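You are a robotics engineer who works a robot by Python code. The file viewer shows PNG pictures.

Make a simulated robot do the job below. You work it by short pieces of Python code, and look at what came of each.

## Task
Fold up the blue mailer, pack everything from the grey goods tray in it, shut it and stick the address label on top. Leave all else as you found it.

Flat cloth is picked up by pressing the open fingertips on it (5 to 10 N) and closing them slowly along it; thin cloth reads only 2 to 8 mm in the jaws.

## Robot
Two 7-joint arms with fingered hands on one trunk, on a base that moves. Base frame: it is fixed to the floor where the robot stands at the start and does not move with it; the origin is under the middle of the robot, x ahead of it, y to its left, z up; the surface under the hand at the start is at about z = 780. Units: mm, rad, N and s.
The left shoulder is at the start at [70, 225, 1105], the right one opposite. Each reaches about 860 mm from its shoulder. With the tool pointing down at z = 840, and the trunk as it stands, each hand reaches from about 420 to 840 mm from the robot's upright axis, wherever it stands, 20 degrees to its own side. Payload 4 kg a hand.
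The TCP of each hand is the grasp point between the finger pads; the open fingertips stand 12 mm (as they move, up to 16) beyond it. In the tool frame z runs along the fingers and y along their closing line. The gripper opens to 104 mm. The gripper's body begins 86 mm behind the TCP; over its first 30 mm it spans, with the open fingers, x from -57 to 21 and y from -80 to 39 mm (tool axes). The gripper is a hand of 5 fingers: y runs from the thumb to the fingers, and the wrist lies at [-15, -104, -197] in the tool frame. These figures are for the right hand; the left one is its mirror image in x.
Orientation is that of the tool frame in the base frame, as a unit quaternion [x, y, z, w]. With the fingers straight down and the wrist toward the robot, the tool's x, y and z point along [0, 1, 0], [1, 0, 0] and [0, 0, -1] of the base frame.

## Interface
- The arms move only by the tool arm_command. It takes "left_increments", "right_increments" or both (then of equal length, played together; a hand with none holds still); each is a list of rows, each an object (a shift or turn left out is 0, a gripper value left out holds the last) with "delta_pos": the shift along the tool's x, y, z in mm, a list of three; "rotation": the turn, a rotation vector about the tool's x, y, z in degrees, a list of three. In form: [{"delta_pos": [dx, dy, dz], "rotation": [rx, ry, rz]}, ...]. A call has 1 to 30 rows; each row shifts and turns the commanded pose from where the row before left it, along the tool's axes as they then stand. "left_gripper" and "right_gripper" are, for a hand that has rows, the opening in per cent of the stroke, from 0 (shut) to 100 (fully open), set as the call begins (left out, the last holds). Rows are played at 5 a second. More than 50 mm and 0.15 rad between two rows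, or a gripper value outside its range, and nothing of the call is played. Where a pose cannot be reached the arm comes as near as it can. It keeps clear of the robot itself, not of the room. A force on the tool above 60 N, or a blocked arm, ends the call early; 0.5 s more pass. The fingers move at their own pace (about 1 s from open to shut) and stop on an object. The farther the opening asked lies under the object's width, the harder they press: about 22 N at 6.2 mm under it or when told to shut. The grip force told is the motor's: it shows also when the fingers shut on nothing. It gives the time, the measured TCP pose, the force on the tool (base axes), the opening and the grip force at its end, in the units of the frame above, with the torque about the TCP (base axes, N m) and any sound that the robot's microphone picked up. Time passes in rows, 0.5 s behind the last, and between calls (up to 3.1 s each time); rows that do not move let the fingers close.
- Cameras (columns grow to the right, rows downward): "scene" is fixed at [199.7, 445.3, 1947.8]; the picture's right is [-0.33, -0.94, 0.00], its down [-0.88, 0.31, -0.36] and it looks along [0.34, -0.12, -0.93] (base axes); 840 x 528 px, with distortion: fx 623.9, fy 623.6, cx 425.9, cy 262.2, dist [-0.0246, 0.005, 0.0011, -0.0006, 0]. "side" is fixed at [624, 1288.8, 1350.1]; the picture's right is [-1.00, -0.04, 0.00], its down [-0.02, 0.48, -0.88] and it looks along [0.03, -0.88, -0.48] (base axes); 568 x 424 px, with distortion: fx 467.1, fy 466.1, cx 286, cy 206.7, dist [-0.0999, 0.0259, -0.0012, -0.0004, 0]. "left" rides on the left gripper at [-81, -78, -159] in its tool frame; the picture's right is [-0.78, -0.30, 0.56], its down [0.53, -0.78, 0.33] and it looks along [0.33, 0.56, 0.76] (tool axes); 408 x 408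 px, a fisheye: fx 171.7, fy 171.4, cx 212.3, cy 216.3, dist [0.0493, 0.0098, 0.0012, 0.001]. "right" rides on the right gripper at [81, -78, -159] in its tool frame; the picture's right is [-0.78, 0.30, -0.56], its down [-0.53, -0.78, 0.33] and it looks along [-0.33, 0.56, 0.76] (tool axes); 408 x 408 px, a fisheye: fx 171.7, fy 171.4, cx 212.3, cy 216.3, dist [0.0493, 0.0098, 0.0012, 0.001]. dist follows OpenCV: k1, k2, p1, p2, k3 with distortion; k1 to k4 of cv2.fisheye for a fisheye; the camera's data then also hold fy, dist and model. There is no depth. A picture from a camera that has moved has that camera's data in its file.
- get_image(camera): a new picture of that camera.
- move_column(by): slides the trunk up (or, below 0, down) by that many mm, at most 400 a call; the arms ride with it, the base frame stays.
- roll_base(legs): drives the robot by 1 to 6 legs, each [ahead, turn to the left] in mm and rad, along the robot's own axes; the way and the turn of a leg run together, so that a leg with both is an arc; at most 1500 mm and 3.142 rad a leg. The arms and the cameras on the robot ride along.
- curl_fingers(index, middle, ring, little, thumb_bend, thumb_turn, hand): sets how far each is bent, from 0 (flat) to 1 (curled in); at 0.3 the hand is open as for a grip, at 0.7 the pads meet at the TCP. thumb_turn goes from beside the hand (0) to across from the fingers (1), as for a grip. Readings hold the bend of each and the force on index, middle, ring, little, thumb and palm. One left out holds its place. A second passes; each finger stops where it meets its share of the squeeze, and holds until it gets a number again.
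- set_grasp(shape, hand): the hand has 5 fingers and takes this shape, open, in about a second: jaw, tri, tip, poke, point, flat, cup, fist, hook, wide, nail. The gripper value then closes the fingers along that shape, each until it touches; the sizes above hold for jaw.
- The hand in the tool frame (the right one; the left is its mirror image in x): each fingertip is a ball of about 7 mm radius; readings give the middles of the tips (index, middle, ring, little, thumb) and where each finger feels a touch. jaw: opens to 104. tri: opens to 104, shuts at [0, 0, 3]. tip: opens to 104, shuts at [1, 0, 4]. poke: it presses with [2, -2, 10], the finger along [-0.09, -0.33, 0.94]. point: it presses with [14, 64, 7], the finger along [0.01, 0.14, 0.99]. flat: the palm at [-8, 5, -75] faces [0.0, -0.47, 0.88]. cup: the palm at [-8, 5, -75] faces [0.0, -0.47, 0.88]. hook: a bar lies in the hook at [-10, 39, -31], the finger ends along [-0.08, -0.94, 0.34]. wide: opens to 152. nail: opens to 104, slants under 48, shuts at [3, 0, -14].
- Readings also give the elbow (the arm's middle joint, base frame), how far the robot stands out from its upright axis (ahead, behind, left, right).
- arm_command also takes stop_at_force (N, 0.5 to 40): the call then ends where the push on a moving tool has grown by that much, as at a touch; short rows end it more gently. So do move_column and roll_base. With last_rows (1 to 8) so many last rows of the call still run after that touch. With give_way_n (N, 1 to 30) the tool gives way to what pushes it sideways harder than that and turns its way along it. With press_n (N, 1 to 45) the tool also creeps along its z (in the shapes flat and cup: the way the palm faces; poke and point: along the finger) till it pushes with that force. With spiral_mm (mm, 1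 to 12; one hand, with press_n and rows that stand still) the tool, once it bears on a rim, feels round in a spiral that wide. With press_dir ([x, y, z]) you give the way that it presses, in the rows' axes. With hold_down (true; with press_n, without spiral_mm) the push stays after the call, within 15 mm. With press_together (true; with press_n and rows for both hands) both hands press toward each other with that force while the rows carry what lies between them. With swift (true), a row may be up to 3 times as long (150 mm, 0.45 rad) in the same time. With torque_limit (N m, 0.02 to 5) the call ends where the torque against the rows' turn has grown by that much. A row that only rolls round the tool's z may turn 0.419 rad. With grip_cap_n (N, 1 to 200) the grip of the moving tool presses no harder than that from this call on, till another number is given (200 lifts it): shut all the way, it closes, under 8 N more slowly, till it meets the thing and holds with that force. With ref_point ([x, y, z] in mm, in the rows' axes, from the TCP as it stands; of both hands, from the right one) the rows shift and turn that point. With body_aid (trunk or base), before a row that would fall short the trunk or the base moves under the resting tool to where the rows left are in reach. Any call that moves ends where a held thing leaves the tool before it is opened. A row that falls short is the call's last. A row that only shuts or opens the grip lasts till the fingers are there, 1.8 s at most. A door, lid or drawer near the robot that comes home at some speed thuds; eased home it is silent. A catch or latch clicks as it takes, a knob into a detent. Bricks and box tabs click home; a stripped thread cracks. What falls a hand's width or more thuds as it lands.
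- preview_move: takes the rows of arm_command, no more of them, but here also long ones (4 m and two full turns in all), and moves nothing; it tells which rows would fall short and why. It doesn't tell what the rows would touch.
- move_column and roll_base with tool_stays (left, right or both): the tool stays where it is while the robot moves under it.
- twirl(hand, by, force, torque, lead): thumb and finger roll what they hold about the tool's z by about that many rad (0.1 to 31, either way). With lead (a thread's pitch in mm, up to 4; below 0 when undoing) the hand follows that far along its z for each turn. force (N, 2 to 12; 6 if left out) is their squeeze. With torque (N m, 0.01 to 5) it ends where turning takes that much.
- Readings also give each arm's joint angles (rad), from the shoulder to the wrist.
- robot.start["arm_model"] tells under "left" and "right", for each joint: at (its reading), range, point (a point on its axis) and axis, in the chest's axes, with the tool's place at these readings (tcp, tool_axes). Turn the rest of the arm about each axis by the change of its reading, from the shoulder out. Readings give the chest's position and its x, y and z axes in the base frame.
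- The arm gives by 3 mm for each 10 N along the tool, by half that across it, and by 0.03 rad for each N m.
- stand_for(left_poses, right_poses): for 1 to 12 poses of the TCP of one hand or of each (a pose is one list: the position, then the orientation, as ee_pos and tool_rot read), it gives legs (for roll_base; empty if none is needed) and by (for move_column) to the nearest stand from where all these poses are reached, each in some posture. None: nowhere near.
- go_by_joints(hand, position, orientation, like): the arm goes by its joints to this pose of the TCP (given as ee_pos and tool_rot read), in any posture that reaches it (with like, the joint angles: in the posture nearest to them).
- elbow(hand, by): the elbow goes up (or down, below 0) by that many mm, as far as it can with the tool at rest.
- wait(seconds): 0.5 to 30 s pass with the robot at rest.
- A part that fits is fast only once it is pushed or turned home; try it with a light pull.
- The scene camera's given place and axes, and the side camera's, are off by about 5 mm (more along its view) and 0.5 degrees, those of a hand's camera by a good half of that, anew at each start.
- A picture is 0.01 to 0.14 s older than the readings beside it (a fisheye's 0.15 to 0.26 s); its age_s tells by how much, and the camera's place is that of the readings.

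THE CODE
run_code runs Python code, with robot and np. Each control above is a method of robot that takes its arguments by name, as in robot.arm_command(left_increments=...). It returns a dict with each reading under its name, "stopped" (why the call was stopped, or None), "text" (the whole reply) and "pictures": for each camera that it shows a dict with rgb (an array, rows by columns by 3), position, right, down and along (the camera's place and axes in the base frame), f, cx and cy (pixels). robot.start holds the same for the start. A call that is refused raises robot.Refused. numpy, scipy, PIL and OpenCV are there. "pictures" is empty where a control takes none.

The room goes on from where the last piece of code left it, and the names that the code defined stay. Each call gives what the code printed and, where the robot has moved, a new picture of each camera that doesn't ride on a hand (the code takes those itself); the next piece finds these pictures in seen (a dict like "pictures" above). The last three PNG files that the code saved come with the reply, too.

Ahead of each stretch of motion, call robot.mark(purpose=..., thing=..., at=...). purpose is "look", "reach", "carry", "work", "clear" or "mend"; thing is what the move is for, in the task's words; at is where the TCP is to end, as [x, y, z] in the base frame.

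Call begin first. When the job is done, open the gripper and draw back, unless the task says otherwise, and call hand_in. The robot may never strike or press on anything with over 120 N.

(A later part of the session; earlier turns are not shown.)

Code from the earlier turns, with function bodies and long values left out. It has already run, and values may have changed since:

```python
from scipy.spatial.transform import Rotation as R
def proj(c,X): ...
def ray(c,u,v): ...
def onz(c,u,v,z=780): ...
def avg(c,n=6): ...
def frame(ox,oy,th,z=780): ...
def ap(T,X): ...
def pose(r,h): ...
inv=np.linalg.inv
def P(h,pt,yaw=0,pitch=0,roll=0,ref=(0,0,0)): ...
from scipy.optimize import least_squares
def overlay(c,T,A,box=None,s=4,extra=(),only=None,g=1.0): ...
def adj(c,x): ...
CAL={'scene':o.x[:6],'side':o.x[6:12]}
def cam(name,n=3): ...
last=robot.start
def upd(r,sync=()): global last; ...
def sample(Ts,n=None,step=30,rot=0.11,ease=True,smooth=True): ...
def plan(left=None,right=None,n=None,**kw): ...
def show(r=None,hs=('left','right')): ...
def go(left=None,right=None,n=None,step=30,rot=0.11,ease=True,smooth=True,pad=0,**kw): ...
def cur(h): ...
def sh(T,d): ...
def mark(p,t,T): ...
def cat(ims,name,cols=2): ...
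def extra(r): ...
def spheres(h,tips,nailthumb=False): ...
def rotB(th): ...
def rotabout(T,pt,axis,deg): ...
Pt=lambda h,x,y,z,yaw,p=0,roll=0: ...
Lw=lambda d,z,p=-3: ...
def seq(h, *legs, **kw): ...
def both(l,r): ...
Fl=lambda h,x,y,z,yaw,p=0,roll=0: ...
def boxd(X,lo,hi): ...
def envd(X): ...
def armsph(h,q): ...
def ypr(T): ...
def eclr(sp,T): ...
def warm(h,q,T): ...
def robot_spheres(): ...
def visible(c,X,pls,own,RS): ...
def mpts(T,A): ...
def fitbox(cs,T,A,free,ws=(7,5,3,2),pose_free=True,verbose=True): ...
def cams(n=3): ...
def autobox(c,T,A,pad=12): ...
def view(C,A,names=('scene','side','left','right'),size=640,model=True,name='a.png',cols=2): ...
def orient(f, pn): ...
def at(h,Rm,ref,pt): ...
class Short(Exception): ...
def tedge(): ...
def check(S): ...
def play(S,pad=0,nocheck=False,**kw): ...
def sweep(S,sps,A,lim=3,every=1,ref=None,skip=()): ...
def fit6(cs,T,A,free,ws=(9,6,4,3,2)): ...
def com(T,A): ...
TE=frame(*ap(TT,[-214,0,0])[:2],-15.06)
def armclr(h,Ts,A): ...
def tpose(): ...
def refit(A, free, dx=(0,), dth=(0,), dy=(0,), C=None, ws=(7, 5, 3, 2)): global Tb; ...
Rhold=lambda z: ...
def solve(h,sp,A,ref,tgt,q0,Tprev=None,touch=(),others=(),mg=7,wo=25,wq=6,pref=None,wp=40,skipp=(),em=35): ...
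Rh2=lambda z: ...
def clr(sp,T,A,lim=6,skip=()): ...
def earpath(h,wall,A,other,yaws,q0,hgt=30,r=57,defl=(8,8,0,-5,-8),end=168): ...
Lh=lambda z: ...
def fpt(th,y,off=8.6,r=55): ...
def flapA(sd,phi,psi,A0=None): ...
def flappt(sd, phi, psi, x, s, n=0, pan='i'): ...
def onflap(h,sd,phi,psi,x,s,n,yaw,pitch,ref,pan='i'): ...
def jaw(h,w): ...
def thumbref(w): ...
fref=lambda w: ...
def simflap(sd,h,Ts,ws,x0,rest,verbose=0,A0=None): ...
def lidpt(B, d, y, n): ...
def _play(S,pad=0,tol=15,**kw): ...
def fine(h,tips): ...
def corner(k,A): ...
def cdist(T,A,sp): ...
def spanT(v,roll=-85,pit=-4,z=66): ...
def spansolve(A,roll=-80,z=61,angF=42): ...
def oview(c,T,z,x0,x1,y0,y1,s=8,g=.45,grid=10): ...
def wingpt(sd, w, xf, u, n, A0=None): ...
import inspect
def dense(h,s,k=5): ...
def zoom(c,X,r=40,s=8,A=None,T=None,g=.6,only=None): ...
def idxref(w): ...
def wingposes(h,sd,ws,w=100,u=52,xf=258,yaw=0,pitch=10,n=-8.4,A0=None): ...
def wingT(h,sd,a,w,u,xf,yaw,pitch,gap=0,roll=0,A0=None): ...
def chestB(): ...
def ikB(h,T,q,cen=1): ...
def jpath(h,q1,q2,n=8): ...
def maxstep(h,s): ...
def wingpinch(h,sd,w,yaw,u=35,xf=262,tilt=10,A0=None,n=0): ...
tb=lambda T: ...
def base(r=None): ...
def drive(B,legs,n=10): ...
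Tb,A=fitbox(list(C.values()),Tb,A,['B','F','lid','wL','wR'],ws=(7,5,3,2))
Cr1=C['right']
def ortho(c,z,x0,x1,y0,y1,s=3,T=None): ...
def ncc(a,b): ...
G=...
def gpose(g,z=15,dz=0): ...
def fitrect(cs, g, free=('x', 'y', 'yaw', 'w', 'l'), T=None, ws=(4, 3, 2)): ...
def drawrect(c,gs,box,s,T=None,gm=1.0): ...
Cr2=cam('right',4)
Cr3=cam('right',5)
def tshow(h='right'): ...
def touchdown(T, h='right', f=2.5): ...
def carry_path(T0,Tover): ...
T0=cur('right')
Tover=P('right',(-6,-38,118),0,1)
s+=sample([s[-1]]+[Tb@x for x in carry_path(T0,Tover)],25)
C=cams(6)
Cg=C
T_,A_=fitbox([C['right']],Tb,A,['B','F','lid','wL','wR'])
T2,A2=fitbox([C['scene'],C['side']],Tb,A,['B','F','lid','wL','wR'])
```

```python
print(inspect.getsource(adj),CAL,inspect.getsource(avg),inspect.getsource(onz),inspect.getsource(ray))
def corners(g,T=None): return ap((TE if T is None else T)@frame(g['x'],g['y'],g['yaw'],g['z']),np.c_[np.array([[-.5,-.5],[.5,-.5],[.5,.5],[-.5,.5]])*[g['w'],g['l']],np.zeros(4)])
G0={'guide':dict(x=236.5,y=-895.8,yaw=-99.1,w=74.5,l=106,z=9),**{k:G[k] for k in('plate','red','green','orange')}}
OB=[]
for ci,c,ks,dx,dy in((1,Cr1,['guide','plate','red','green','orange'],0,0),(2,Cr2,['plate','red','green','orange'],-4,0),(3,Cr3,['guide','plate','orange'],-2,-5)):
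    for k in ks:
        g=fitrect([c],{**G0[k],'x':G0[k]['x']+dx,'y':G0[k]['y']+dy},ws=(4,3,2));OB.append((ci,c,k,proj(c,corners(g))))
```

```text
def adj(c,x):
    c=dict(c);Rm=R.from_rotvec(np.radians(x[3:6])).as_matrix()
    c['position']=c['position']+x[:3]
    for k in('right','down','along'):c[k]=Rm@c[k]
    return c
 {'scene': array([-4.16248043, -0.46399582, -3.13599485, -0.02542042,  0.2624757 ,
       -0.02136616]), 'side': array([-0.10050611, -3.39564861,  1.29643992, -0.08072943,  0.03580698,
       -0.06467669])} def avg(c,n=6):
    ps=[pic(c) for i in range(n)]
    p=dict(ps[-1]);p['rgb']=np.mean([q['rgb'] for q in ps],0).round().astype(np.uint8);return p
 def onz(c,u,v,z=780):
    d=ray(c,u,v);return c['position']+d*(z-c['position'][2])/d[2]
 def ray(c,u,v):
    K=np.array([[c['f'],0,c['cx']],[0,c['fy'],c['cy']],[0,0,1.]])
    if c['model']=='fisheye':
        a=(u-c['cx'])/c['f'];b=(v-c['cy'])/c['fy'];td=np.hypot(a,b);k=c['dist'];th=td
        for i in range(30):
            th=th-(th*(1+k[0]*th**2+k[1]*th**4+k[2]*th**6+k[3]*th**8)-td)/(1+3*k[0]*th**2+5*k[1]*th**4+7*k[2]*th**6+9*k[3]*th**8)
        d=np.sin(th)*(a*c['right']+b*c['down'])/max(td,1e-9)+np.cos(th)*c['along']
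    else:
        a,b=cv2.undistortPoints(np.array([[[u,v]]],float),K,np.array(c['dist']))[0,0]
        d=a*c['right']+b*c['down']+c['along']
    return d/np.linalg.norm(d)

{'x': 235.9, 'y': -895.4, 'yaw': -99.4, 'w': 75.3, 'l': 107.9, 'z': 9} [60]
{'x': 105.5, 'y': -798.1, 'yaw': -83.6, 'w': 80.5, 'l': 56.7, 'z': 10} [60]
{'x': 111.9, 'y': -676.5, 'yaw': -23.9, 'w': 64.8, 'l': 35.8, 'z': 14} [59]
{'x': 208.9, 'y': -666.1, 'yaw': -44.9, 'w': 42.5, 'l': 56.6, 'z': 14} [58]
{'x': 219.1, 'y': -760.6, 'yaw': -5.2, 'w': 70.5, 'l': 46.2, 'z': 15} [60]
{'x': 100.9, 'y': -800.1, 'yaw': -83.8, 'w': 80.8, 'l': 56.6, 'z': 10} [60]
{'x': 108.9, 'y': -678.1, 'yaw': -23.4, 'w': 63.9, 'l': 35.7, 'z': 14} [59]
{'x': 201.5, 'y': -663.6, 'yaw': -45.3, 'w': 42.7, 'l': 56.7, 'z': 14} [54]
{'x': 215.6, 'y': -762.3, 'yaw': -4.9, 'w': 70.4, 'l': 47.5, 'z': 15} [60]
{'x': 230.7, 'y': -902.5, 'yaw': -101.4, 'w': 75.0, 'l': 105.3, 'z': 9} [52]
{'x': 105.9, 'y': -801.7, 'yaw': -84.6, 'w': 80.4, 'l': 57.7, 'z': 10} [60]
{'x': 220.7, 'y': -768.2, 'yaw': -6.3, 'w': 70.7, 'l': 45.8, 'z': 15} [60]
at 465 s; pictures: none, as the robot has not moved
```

```python
def adjc(c,x):
    c=dict(c);M=np.c_[c['right'],c['down'],c['along']];c['position']=c['position']+M@x[:3];M2=M@R.from_rotvec(np.radians(x[3:6])).as_matrix()
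    c['right'],c['down'],c['along']=M2.T;return c
ks=list(G0)
cur_c=Cg['right'];tipsW=ap(pose(last,'right'),last['right_fingertips'])
Mc=lambda c:np.r_[np.c_[c['right'],c['down'],c['along'],c['position']],[[0,0,0,1]]]
tipobs=[(cur_c,tipsW[0],np.array([425,425])/9+(160,190)-.5),(cur_c,tipsW[1],np.array([540,445])/9+(160,190)-.5)]
print([(proj(c,X)-uv).round(1) for c,X,uv in tipobs])
def unpack(x):
    gs={k:dict(zip(('x','y','yaw','w','l','z'),x[18+6*i:24+6*i])) for i,k in enumerate(ks)};return x[:6],x[6:15].reshape(3,3),x[15:18],gs
x0=np.r_[np.zeros(18),np.concatenate([[G0[k][p] for p in('x','y','yaw','w','l','z')] for k in ks])]
def f(x,tipw=.7):
    m,n,b,gs=unpack(x);o=[]
    for ci,c,k,uv in OB:
        c2=adjc(c,m+np.r_[0,0,0,n[ci-1]])
        if ci==1:c2=adj(c2,np.r_[b,0,0,0])
        o.append((proj(c2,corners(gs[k]))-uv).ravel()/.4)
    for c,X,uv in tipobs:o.append((proj(adjc(c,m),X)-uv)*tipw)
    o+=[m[:3]/2.5,m[3:]/.4,n.ravel()/.2,b/[2,2,1],[(gs[k]['z']-14)/8 for k in ks]]
    return np.concatenate(o)
o=least_squares(f,x0,loss='soft_l1');m,n,b,gs=unpack(o.x);print(m.round(2),n.round(2),b.round(1),np.abs(o.fun).mean())
for k in ks:print(k,{p:round(float(v),1) for p,v in gs[k].items()})
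T_,A_=fitbox([adjc(cur_c,m)],Tb,A,['B','F','lid','wL','wR']);print((inv(Tb)@T_)[:2,3])
```

```text
[array([ 1.7, -5.5]), array([ 0.9, -4.2])]
[ 1.02 -0.03 -1.43 -0.08  0.3  -0.05] [[-0.11  0.11  0.03]
 [-0.17  0.3   0.23]
 [ 0.05 -0.24 -0.96]] [-4.7 -0.6  0.4] 0.6945303929974093
guide {'x': 229.4, 'y': -901.2, 'yaw': -100.3, 'w': 74.7, 'l': 105.8, 'z': 11.9}
plate {'x': 100.3, 'y': -802.5, 'yaw': -84.0, 'w': 81.0, 'l': 57.2, 'z': 11.7}
red {'x': 109.4, 'y': -680.1, 'yaw': -24.0, 'w': 65.5, 'l': 36.4, 'z': 9.6}
green {'x': 203.0, 'y': -668.0, 'yaw': -45.6, 'w': 43.0, 'l': 56.7, 'z': 14.6}
orange {'x': 215.8, 'y': -766.3, 'yaw': -5.6, 'w': 71.7, 'l': 46.9, 'z': 14.7}
fit [ 299.3 -273.3  -21.1] {'B': 95.6, 'lid': -8.0, 'wL': 56.4, 'F': 82.6, 'eFL': 90.0, 'eFR': 85.9, 'eBL': 90.0, 'eBR': 93.1, 'oR': 90.0, 'sR': 90.0, 'iR': 91.0, 'oL': 90.0, 'sL': 90.0, 'iL': 91.0, 'wR': -1.7, 'tuck': 0.5} [277] 0.34
[ 9.9009266  -3.13711363]
at 465 s; pictures: none, as the robot has not moved
```

```python
for k in('plate','red','green','orange'):G[k].update({p:round(float(v),1) for p,v in gs[k].items()})
G['red']['z']=14
TbF=Tb.copy()
Tb,A_=fitbox([Cg['right'],Cg['left']],Tb,{**A,'F':86,'B':91.5},['lid','wL','wR']);print((inv(TbF)@Tb)[:2,3])
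c=Cg['right'];px=lambda p:np.array(p)/9+(160,190)-.5
obs={(-1,1,1):px((220,652)),(-1,-1,1):px((272,660)),(1,1,1):px((362,216)),(1,-1,1):px((405,228)),(-1,-1,0):px((271,806))}
def gT(v):
    T=np.eye(4);T[:3,:3]=R.from_euler('ZX',[v[2],-v[3]],degrees=True).as_matrix();T[:3,3]=[v[0],v[1],0];return T
def gpt(v,s,t,u):   # s along x, t=+1 face toward the box, u=0 bottom..1 top ; the inner bottom edge stands on the table
    return ap(gT(v),np.array([s*37.4,(t-1)/2*v[4],u*105.8]))
cs=Cg['side'];sp_=lambda p:np.array(p)/14+(385,90)-.5
def f(v):
    o=[proj(c,ap(Tb,gpt(v,*k)))-uv for k,uv in obs.items()]
    zt=81;e=[gpt(v,s,1,0)+(gpt(v,s,1,1)-gpt(v,s,1,0))*(zt/(gpt(v,s,1,1)[2])) for s in(-1,1)]
    return np.concatenate(o+[[(e[0][1]+122.5)*.3,(e[1][1]+122.5)*.3]])
o=least_squares(f,[-20,-150,0,20,9]);v=o.x;print(v.round(1),o.fun.round(1))
for k in obs:print(k,gpt(v,*k).round(1))
im=overlay(c,Tb,A_,(160,190,240,300),9,g=.9,extra=[ap(Tb,gpt(v,s,t,u)) for s in(-1,1) for t in(-1,1) for u in(0,1)])
cat([im,overlay(cs,TbF,None,(385,90,440,125),14,extra=[ap(TbF,gpt(v,s,t,1)) for s in(-1,1) for t in(-1,1)])],'a.png',2)
```

```text
fit [ 291.7 -267.6  -21.7] {'B': 91.5, 'lid': -2.3, 'wL': 56.0, 'F': 86.0, 'eFL': 90.0, 'eFR': 85.9, 'eBL': 90.0, 'eBR': 93.1, 'oR': 90.0, 'sR': 90.0, 'iR': 91.0, 'oL': 90.0, 'sL': 90.0, 'iL': 91.0, 'wR': -9.3, 'tuck': 0.5} [222, 161] 0.29
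[ 0.75054546 -0.48264337]
[  -8.9 -167.5    1.5   28.4    7.2] [-0.1 -0.2 -0.2  0.5  0.  -0.4  0.1 -0.5  0.   0.4 -0.7 -0.1]
(-1, 1, 1) [ -47.6 -118.3   93.1]
(-1, -1, 1) [ -47.5 -124.6   96.5]
(1, 1, 1) [  27.1 -116.3   93.1]
(1, -1, 1) [  27.3 -122.6   96.5]
(-1, -1, 0) [ -46.1 -174.9    3.4]
at 465 s; pictures: a.png
```

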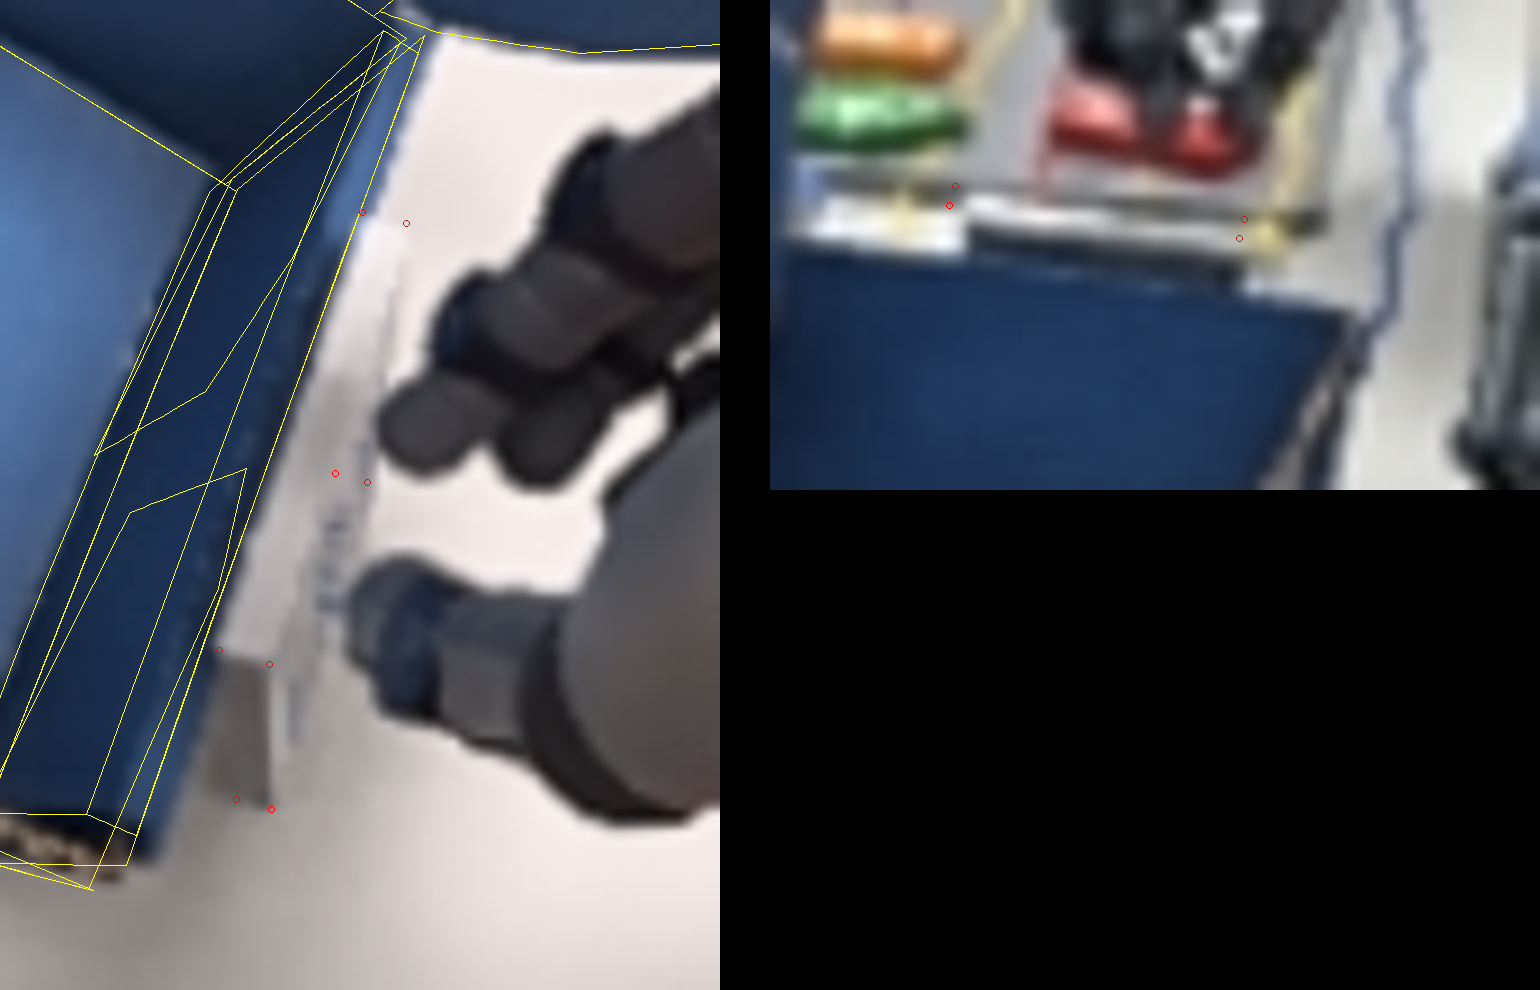

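```python
vg=v.copy();gc=ap(gT(vg),np.array([0,-vg[4]/2,56]));print(gc)
mark('mend','setup guide leaning on the mailer',gc)
r=upd(robot.set_grasp(shape='tip',hand='right'));extra(r);print(r['right_fingertips'],r['right_width'],r['right_bend'])
tipsO=np.array(r['right_fingertips'])
Tg=P('right',gc,vg[2],0,0,(2,0,3.5))
print(clr(spheres('right',tipsO),Tg,A,12))
S=plan(right=[sh(Tg,(-4,-3,50)),Tg],n=9);print(check(S))
C=cams(2);cat([overlay(C['right'],Tb,None,(100,130,330,360),3.5,g=.9),overlay(C['side'],Tb,None,(385,50,465,130),10,g=1.0)],'a.png',2)
```

```text
[  -9.54280596 -144.11322247   50.98698577]
[[1.7, 56.8, 3.0], [-8.9, -5.1, -46.0], [-24.7, -6.9, -53.1], [-36.4, -8.8, -58.7], [0.2, -56.9, 2.0]] 96.2 [0.32, 0.92, 0.94, 0.94, 0.32, 0.97]
{'idx2/oR': 10.4, 'idx3/oR': 11.5, 'idx2/sR': 10.4}
(True, 'every row is in reach')
at 470 s; pictures: scene, side, a.png
```

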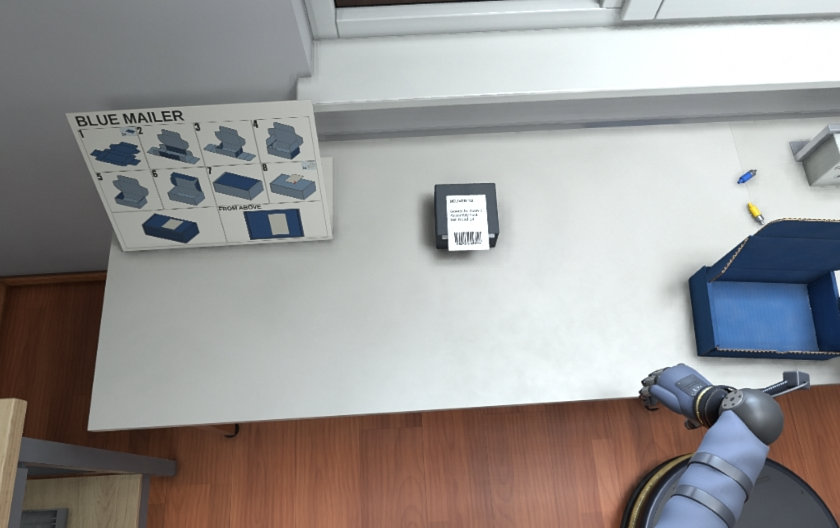

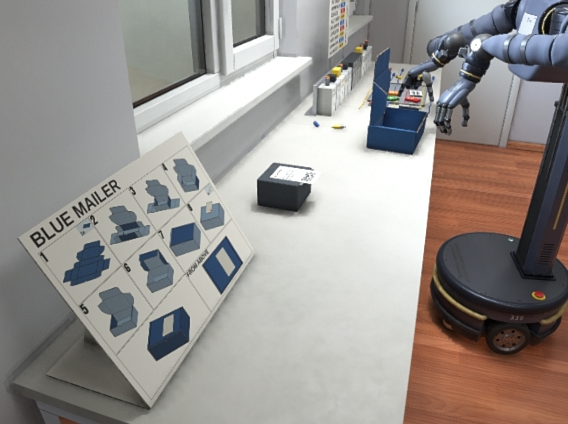

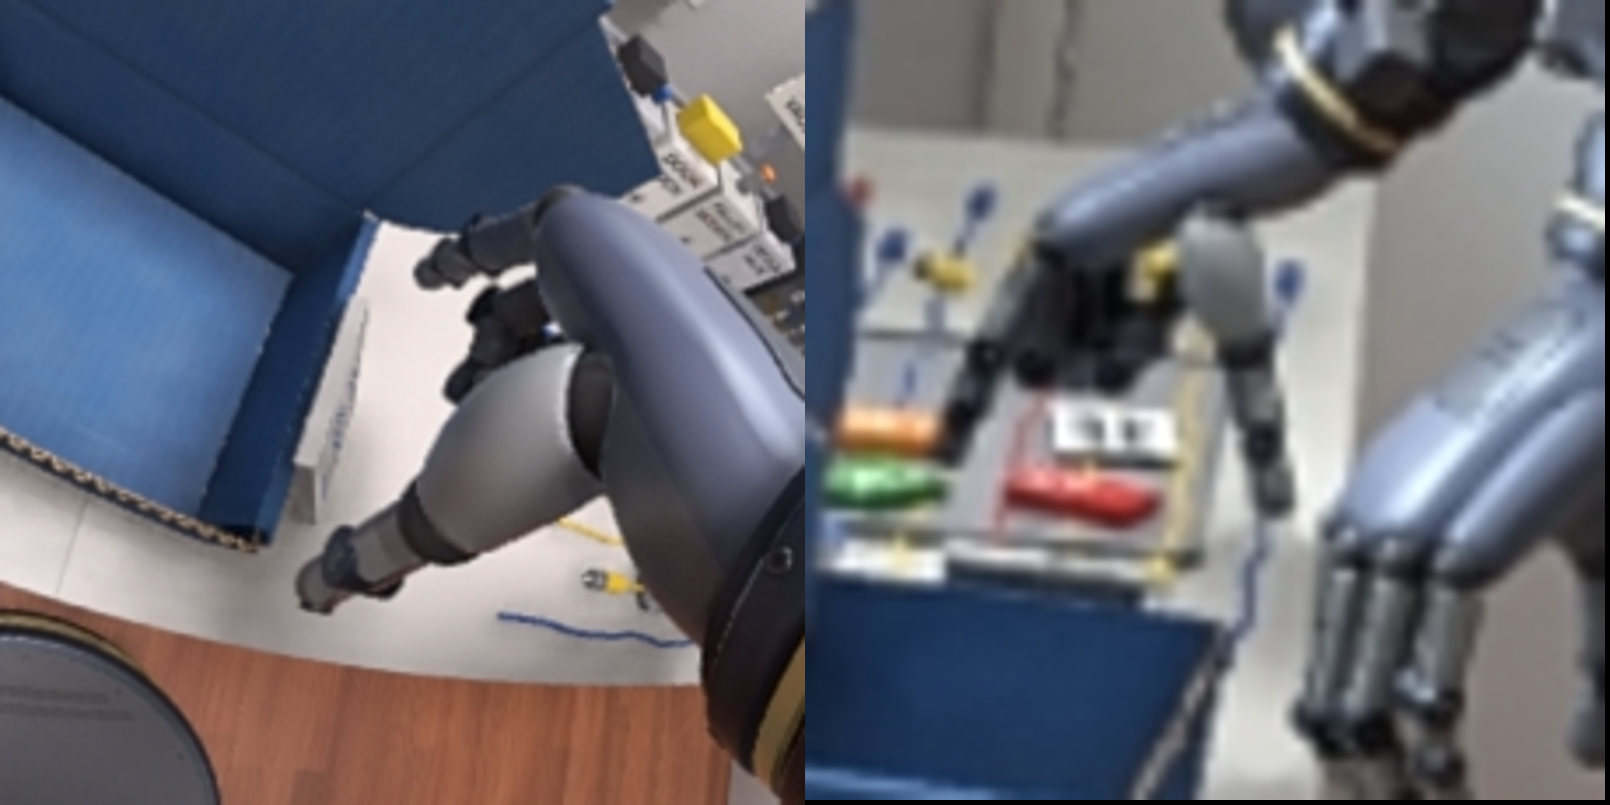

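```python
Tg=P('right',gc,vg[2],0,0,(1,0,3))
mark('mend','setup guide leaning on the mailer',Tg)
r=go(right=[sh(Tg,(-2,-2,52)),Tg],n=9,pad=1);show(hs=['right']);print(r['right_fingertips'])
c=cam('right',5);Cg2=c
tipsW=ap(pose(last,'right'),last['right_fingertips'])
bx=(150,170,260,330)
cat([overlay(c,Tb,None,bx,7,g=.9),overlay(c,Tb,A,bx,7,g=.9,only=['sR'],extra=[ap(Tb,gpt(vg,s,t,u)) for s in(-1,1) for t in(-1,1) for u in(0,1)]+[tipsW[0],tipsW[4]])],'a.png',2)
```

```text
right t 473.4 tcp [  -7.  -143.3   53.9] F [-0.5  0.9  0.4] w 97.3 ff [0.0, 0.0, 0.1, 0.0, 0.0, 0.1] err [3.074 0.005]
   idx [  51.3 -141.5   53. ] mid [ -10.5 -153.2  101.1] thumb [ -66.2 -145.6   51.9] q [ 0.89  0.58 -1.43  2.1   0.31 -1.71  1.65]
[[0.4, 58.4, 1.0], [-9.7, -3.6, -47.2], [-25.0, -7.1, -56.0], [-35.4, -8.3, -60.6], [-0.9, -59.2, 1.9]]
at 476 s; pictures: scene, side, a.png
```

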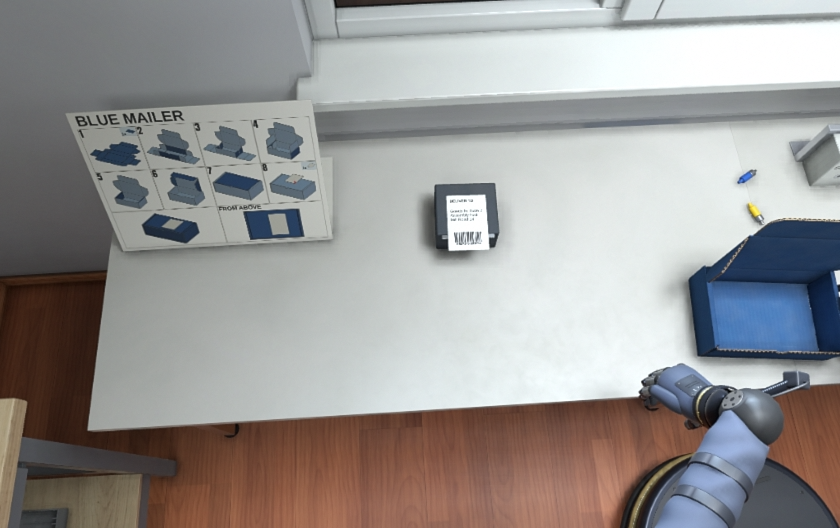

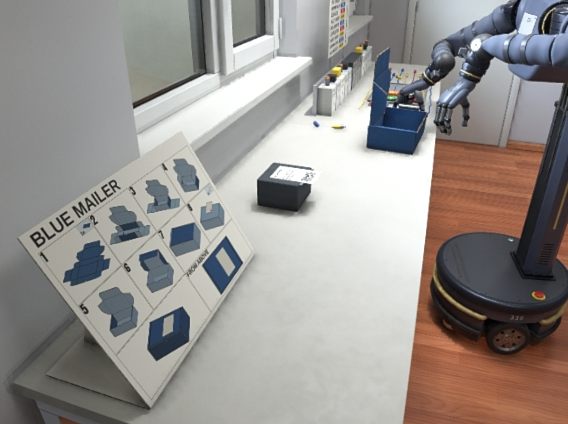

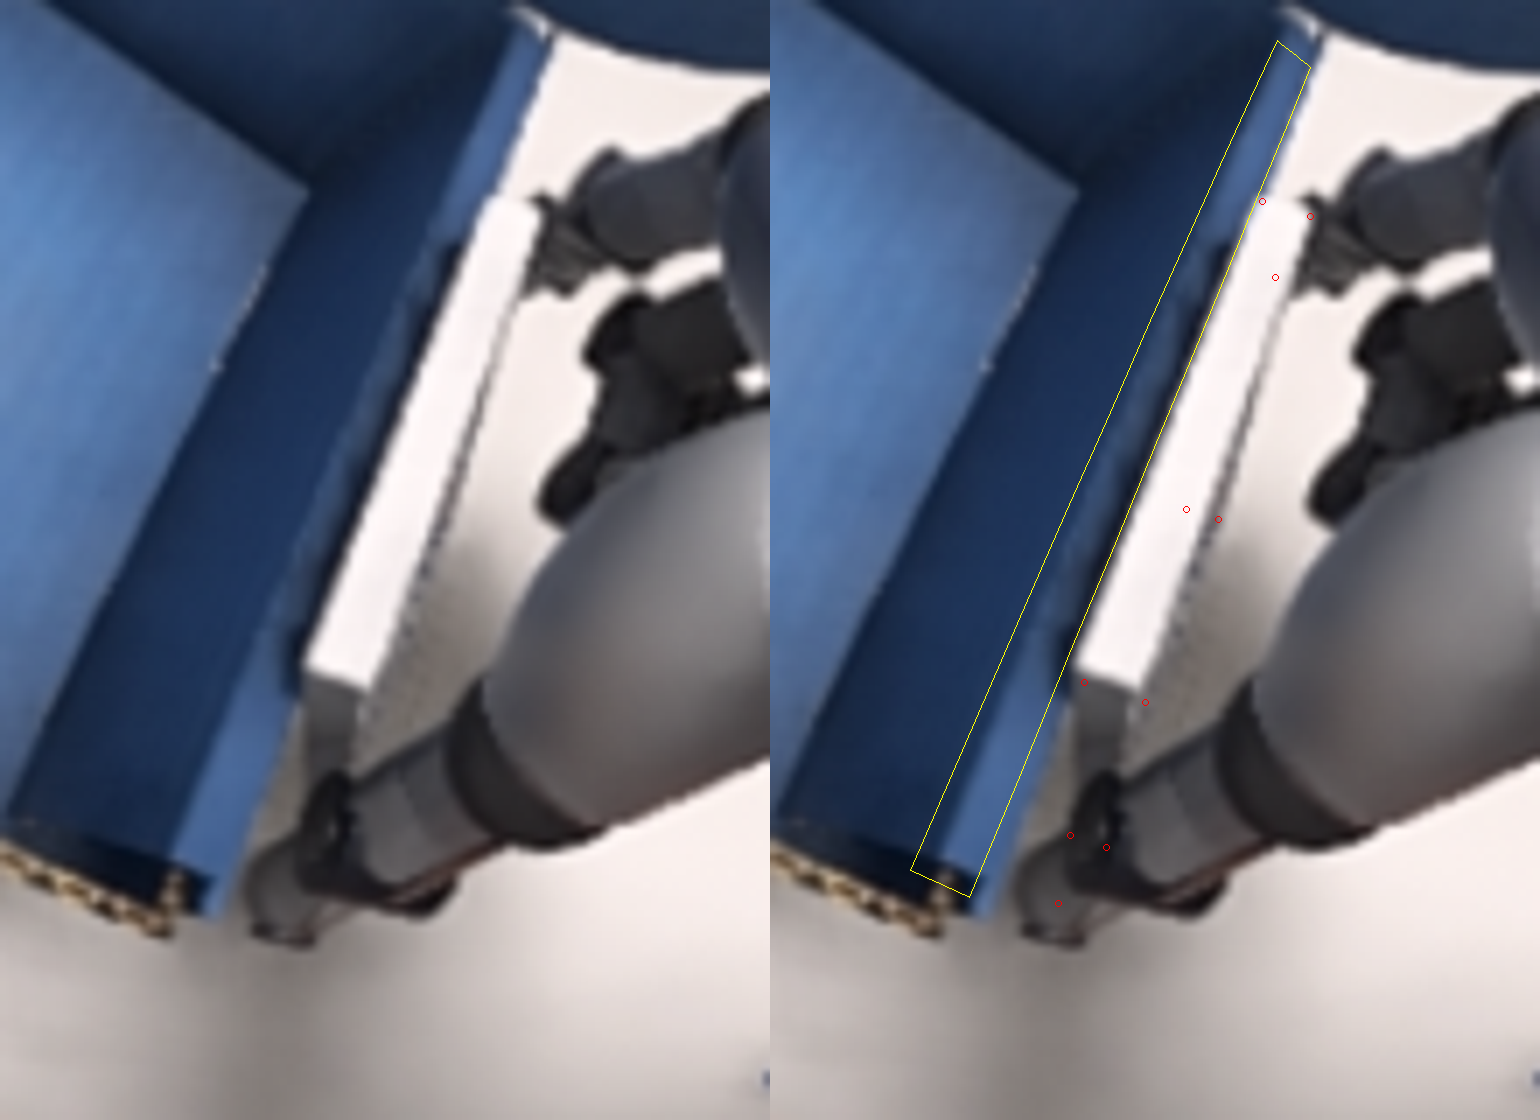

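```python
px2=lambda p:np.array(p)/7+(150,170)-.5
obs2={(-1,1,1):px2((302,667)),(-1,-1,1):px2((368,692)),(1,1,1):px2((490,196)),(1,-1,1):px2((542,212))}
def f2(v):
    o=[(proj(Cg['right'],ap(Tb,gpt(v,*k)+[v[5],v[6],0]))-uv)*.7 for k,uv in obs.items()]+[proj(Cg2,ap(Tb,gpt(v,*k)))-uv for k,uv in obs2.items()]
    return np.concatenate(o+[v[5:7]*.5])
o=least_squares(f2,np.r_[vg,0,0]);v2=o.x;print(v2.round(1),o.fun.round(1))
Gi=inv(Tb@gT(v2))
loc=lambda X:ap(Gi,X)+[0,v2[4]/2,0]
print('tips in guide frame',loc(tipsW[0]).round(1),loc(tipsW[4]).round(1))
d=ray(Cg2,*px2((284,885)));Xo=Cg2['position']+d*np.linalg.norm(tipsW[4]-Cg2['position']);print('thumb as seen',loc(Xo).round(1))
```

```text
[  -8.8 -166.8    0.7   28.6    7.7   -0.5   -1. ] [-0.4 -0.5 -0.3  0.2  0.1 -0.3  0.4 -0.2  0.1  0.5  0.2  0.3  0.1 -0.
 -0.  -0.1 -0.2 -0.  -0.3 -0.5]
tips in guide frame [60.5 -0.  58.3] [-57.1  -1.8  56. ]
thumb as seen [-54.8  -0.2  56.3]
at 476 s; pictures: none, as the robot has not moved
```

```python
Tg=sh(cur('right'),(-1.5,0.4,0))
r=go(right=[Tg],n=1,pad=6,right_gripper=0,grip_cap_n=8);show(hs=['right']);print(r['right_fingertips'])
if min(r['right_finger forces'][0],r['right_finger forces'][4])>3:
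    r=go(right=[sh(Tg,(0,0,25))],n=4);show(hs=['right'])
c=cam('right',2)
cat([overlay(c,Tb,None,(130,170,260,330),6,g=.9),overlay(cam('side',2),Tb,None,(385,60,465,140),10,g=1.0)],'a.png',2)
```

```text
| left_mean force: [0.15, 0.05, 0.08]
  | right_mean force: [-0.29, 0.13, 0.08]
  | right_touch: [[0.3, 36.5, 4.4], -, -, -, [-0.3, -38.4, 2.8]]
right t 480.2 tcp [  -7.9 -143.2   55.4] F [-0.4  0.7  1. ] w 68.9 ff [7.6, 0.0, 0.0, 0.0, 7.5, 0.0] err [3.707 0.005]
   idx [  31.8 -141.8   50.7] mid [  -9.5 -152.6  107.9] thumb [ -52.1 -144.    52.2] q [ 0.89  0.57 -1.43  2.1   0.31 -1.71  1.65]
[[0.5, 39.7, 4.8], [-9.2, -1.7, -52.5], [-25.0, -7.9, -60.6], [-36.0, -7.0, -65.7], [0.2, -44.2, 3.1]]
  | right_touch: [[0.5, 36.5, 3.8], -, -, -, [0.5, -37.9, 3.6]]
right t 481.4 tcp [  -9.2 -143.3   78.4] F [ 0.6  0.1 -0.1] w 68.8 ff [7.5, 0.0, 0.0, 0.0, 7.4, 0.0] err [2.385 0.006]
   idx [  30.5 -142.    73.7] mid [ -11.4 -152.4  135.9] thumb [ -53.4 -144.    75.2] q [ 0.93  0.58 -1.41  2.15  0.36 -1.76  1.65]
at 481 s; pictures: scene, side, a.png
```

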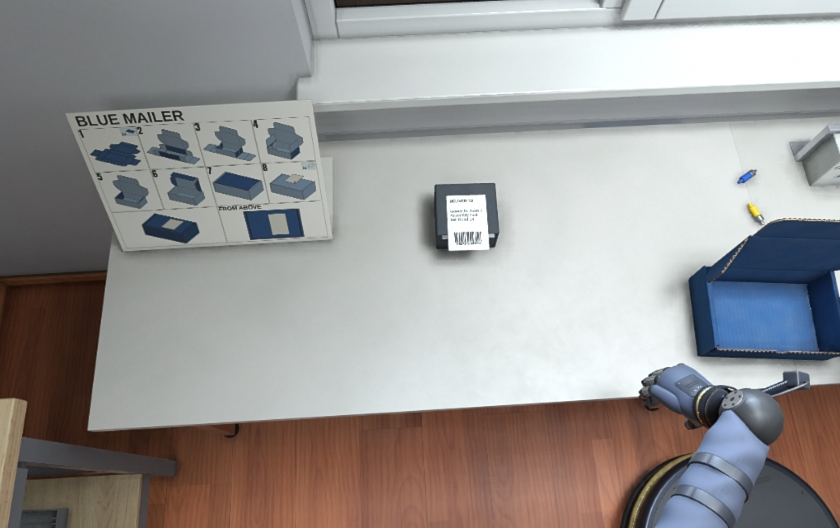

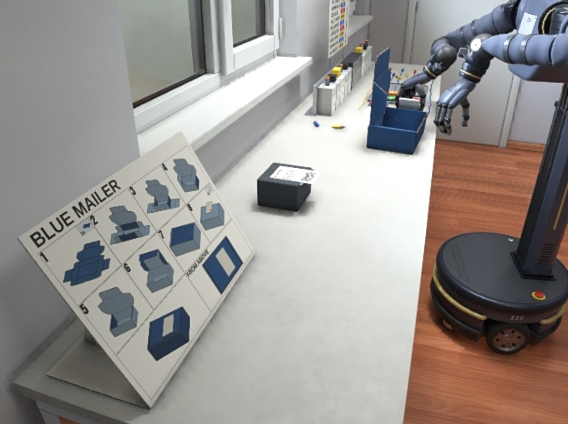

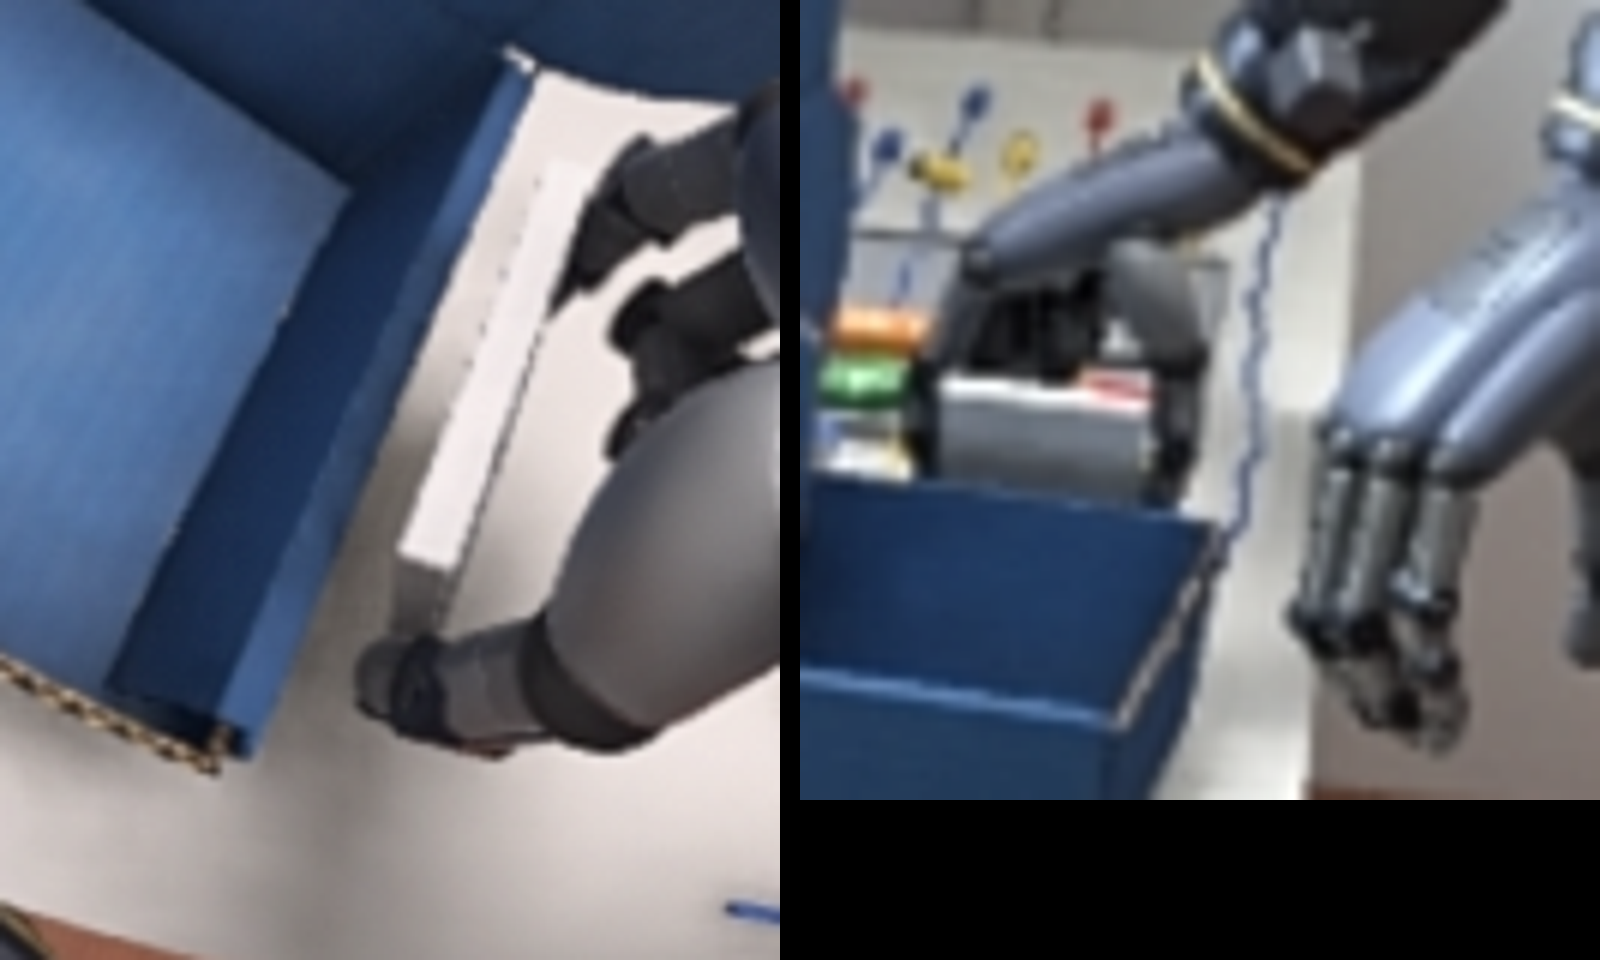

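```python
Pg=lambda y,z,roll,x=-2:P('right',(x,y,z),0,0,roll,(0.4,-2,4))
s=seq('right',([Pg(-140,140,-2,-10),Pg(-105,160,-8,-8),Pg(-70,135,-12),Pg(-59,62,-12)],14))
arc=[Pg(-93+56*np.sin(np.radians(t)),max(2.8+3.8*np.sin(np.radians(t))+56*np.cos(np.radians(t))-.5,11),-12) for t in(40,52,64,76,86)]
print(maxstep('right',s),[a[:3,3].round() for a in arc])
sp=spheres('right',np.array(last['right_fingertips']))
print([c for c in (clr(sp,T,A,8) for T in [inv(Tb)@x for x in s]+arc) if c])
mark('carry','setup guide into the blue mailer',arc[-1])
r=play({'right':s});show(hs=['right'])
r=go(right=arc,n=8,stop_at_force=5);show(hs=['right'])
c=cam('right',2)
cat([overlay(c,Tb,A,(20,100,320,400),3,g=.9),overlay(cam('scene',2),Tb,None,(680,200,840,380),5,g=.8)],'a.png',2)
```

```text
[27.149  0.057] [array([  0., -57.,  52.]), array([  0., -48.,  44.]), array([  0., -42.,  34.]), array([  0., -38.,  24.]), array([  0., -37.,  15.])]
[{'idx3/base': 0.4, 'th3/base': 2.1}]
  | right_touch: [[-0.4, 36.4, 4.3], -, -, -, [-0.7, -37.8, 3.0]]
right t 484.5 tcp [  0.8 -56.7  64.8] F [-0.7 -0.2 -1. ] w 68.8 ff [7.4, 0.0, 0.0, 0.0, 7.4, 0.0] err [2.382 0.005]
   idx [ 40.5 -57.4  60. ] mid [ -1.5 -53.5 122.9] thumb [-43.4 -56.9  61.7] q [ 1.3   0.17 -1.78  1.74  0.71 -1.77  1.84]
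  | right_touch: [[0.0, 35.4, 4.2], -, -, -, [0.1, -37.4, 3.4]]
right t 487.2 tcp [  3.9 -35.4  15.8] F [0.5 0.4 0.2] w 68.8 ff [7.9, 0.1, 0.1, 0.1, 7.5, 0.1] err [4.147 0.005]
   idx [ 43.6 -36.1  11. ] mid [  1.6 -32.3  73.9] thumb [-40.3 -35.7  12.7] q [ 1.21  0.09 -1.82  1.57  0.64 -1.68  1.83]
at 487 s; pictures: scene, side, a.png
```

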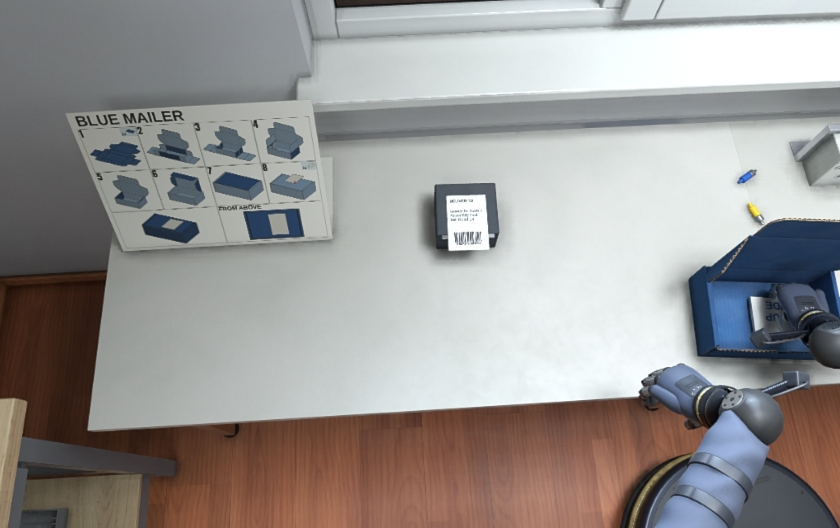

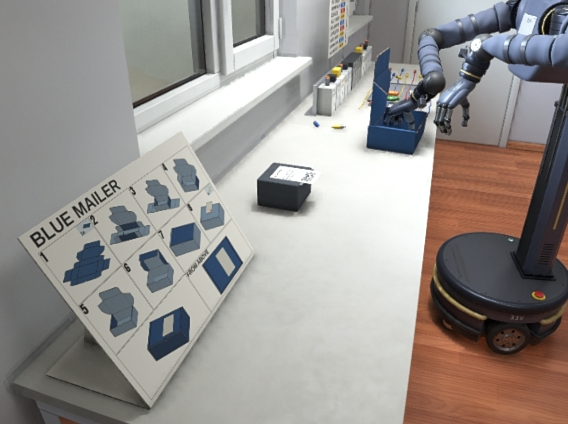

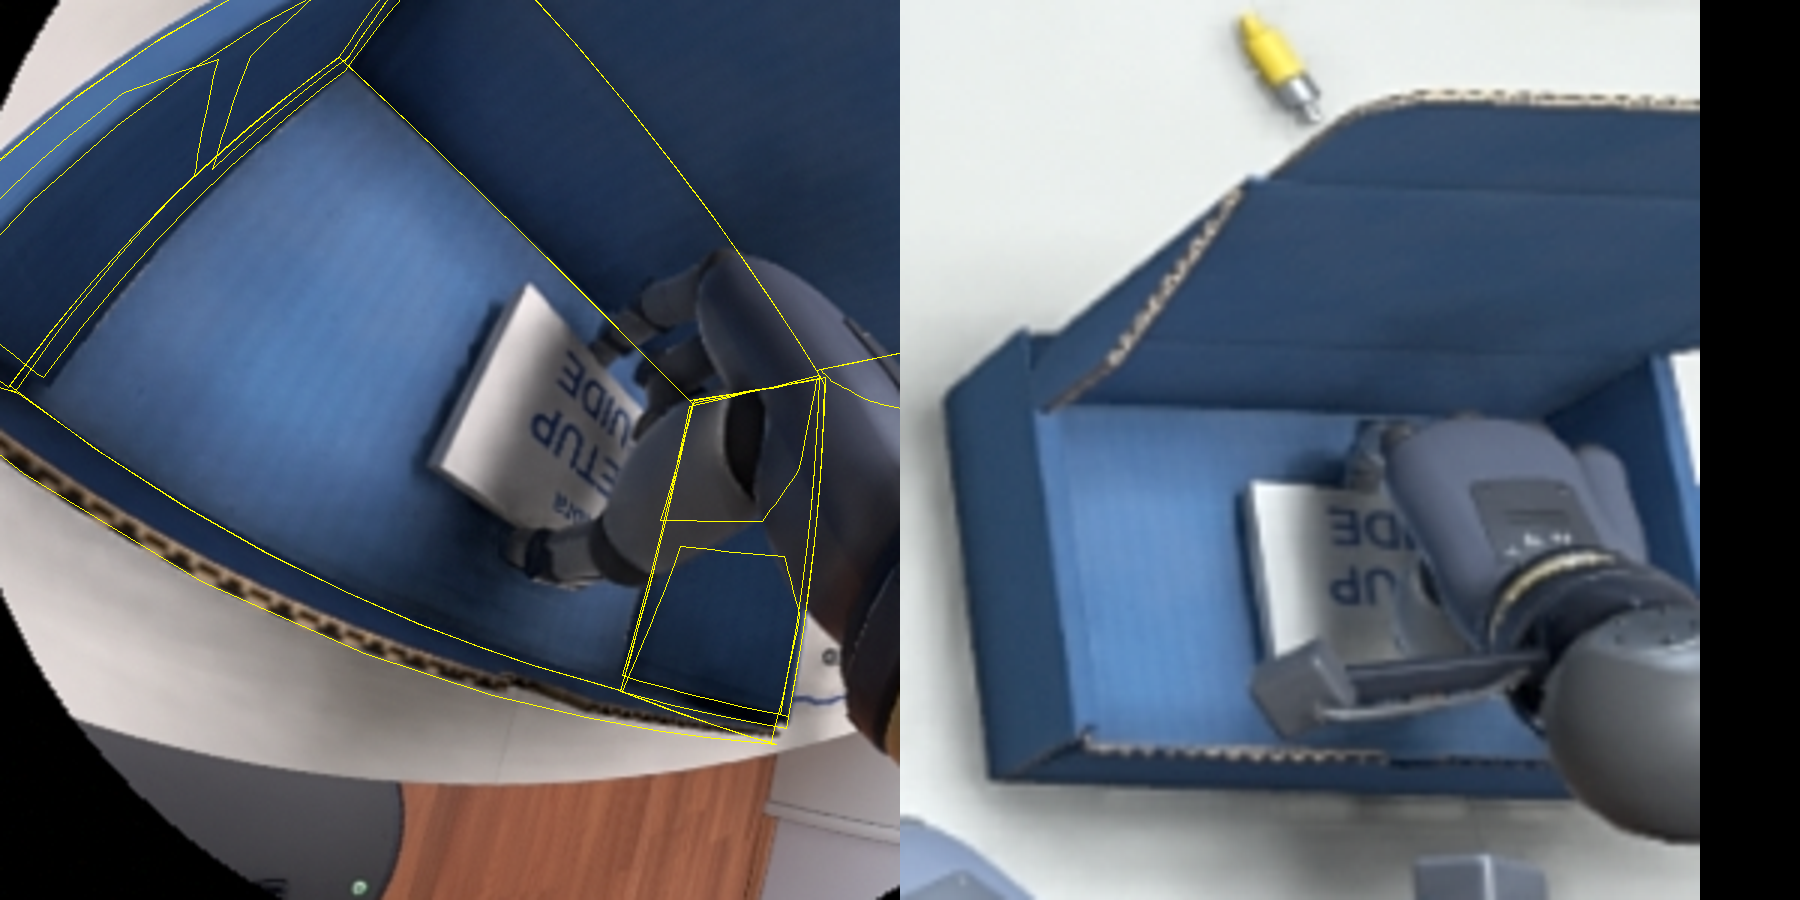

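```python
TIPREF=(0.4,-2,4)
def gpose(g,z=11.5,dz=0): return tb(P('right',(g['x'],g['y'],z+dz),g['yaw'],0.9,0,TIPREF))
def fetch_path(Tg):
    T0=cur('right');p=T0[:3,3];e=Tg[:3,3];y1=ypr(Tg)[0]
    return [P('right',(p[0]-5,p[1],85),0,1,ypr(T0)[2]*.5),P('right',(-18,p[1]-55,122),y1*.03,1),P('right',(-22,-200,125),y1*.2,1),P('right',((e[0]-22)/2,(e[1]-200)/2,110),y1*.65,1),Tg]
Tpre=gpose(G['plate'],11.5,52)
s=seq('right',(None,2),(fetch_path(Tpre),26))
sp=spheres('right',np.array([[.4,54,2],[-9,-3,-48],[-25,-7,-56],[-36,-8,-61],[0,-55,2]]))
print(maxstep('right',s),[c for c in (clr(sp,inv(Tb)@T,A,10) for T in s[2:]) if c])
mark('reach','checker plate in the grey goods tray',gpose(G['plate']))
r=play({'right':s},right_gripper=90);tshow()
c=cam('right',4);g=fitrect([c],G['plate'],free=('x','y','yaw'),ws=(6,4,3,2))
for k in('orange','red','green'):fitrect([c],G[k],free=('x','y','yaw'),ws=(6,4,3,2))
drawrect(c,[g,G['orange'],G['red'],G['green']],(60,150,300,408),4).save('a.png')
```

```text
[41.87   0.112] []
right table [ 100.3 -802.3   67.8] [-84.   1.  -0.] tips z [ 64.2 114.9 122.2 129.3  64.6] w 94.2 ff [0.0, 0.1, 0.0, 0.0, 0.0, 0.0] F [0.1, 0.0, -0.7]
{'x': 102.4, 'y': -803.0, 'yaw': -83.5, 'w': 81.0, 'l': 57.2, 'z': 11.7} [53]
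{'x': 216.1, 'y': -765.8, 'yaw': -4.9, 'w': 71.7, 'l': 46.9, 'z': 14.7} [60]
{'x': 110.8, 'y': -682.3, 'yaw': -24.4, 'w': 65.5, 'l': 36.4, 'z': 14} [58]
{'x': 206.5, 'y': -672.6, 'yaw': -44.7, 'w': 43.0, 'l': 56.7, 'z': 14.6} [58]
at 494 s; pictures: scene, side, a.png
```

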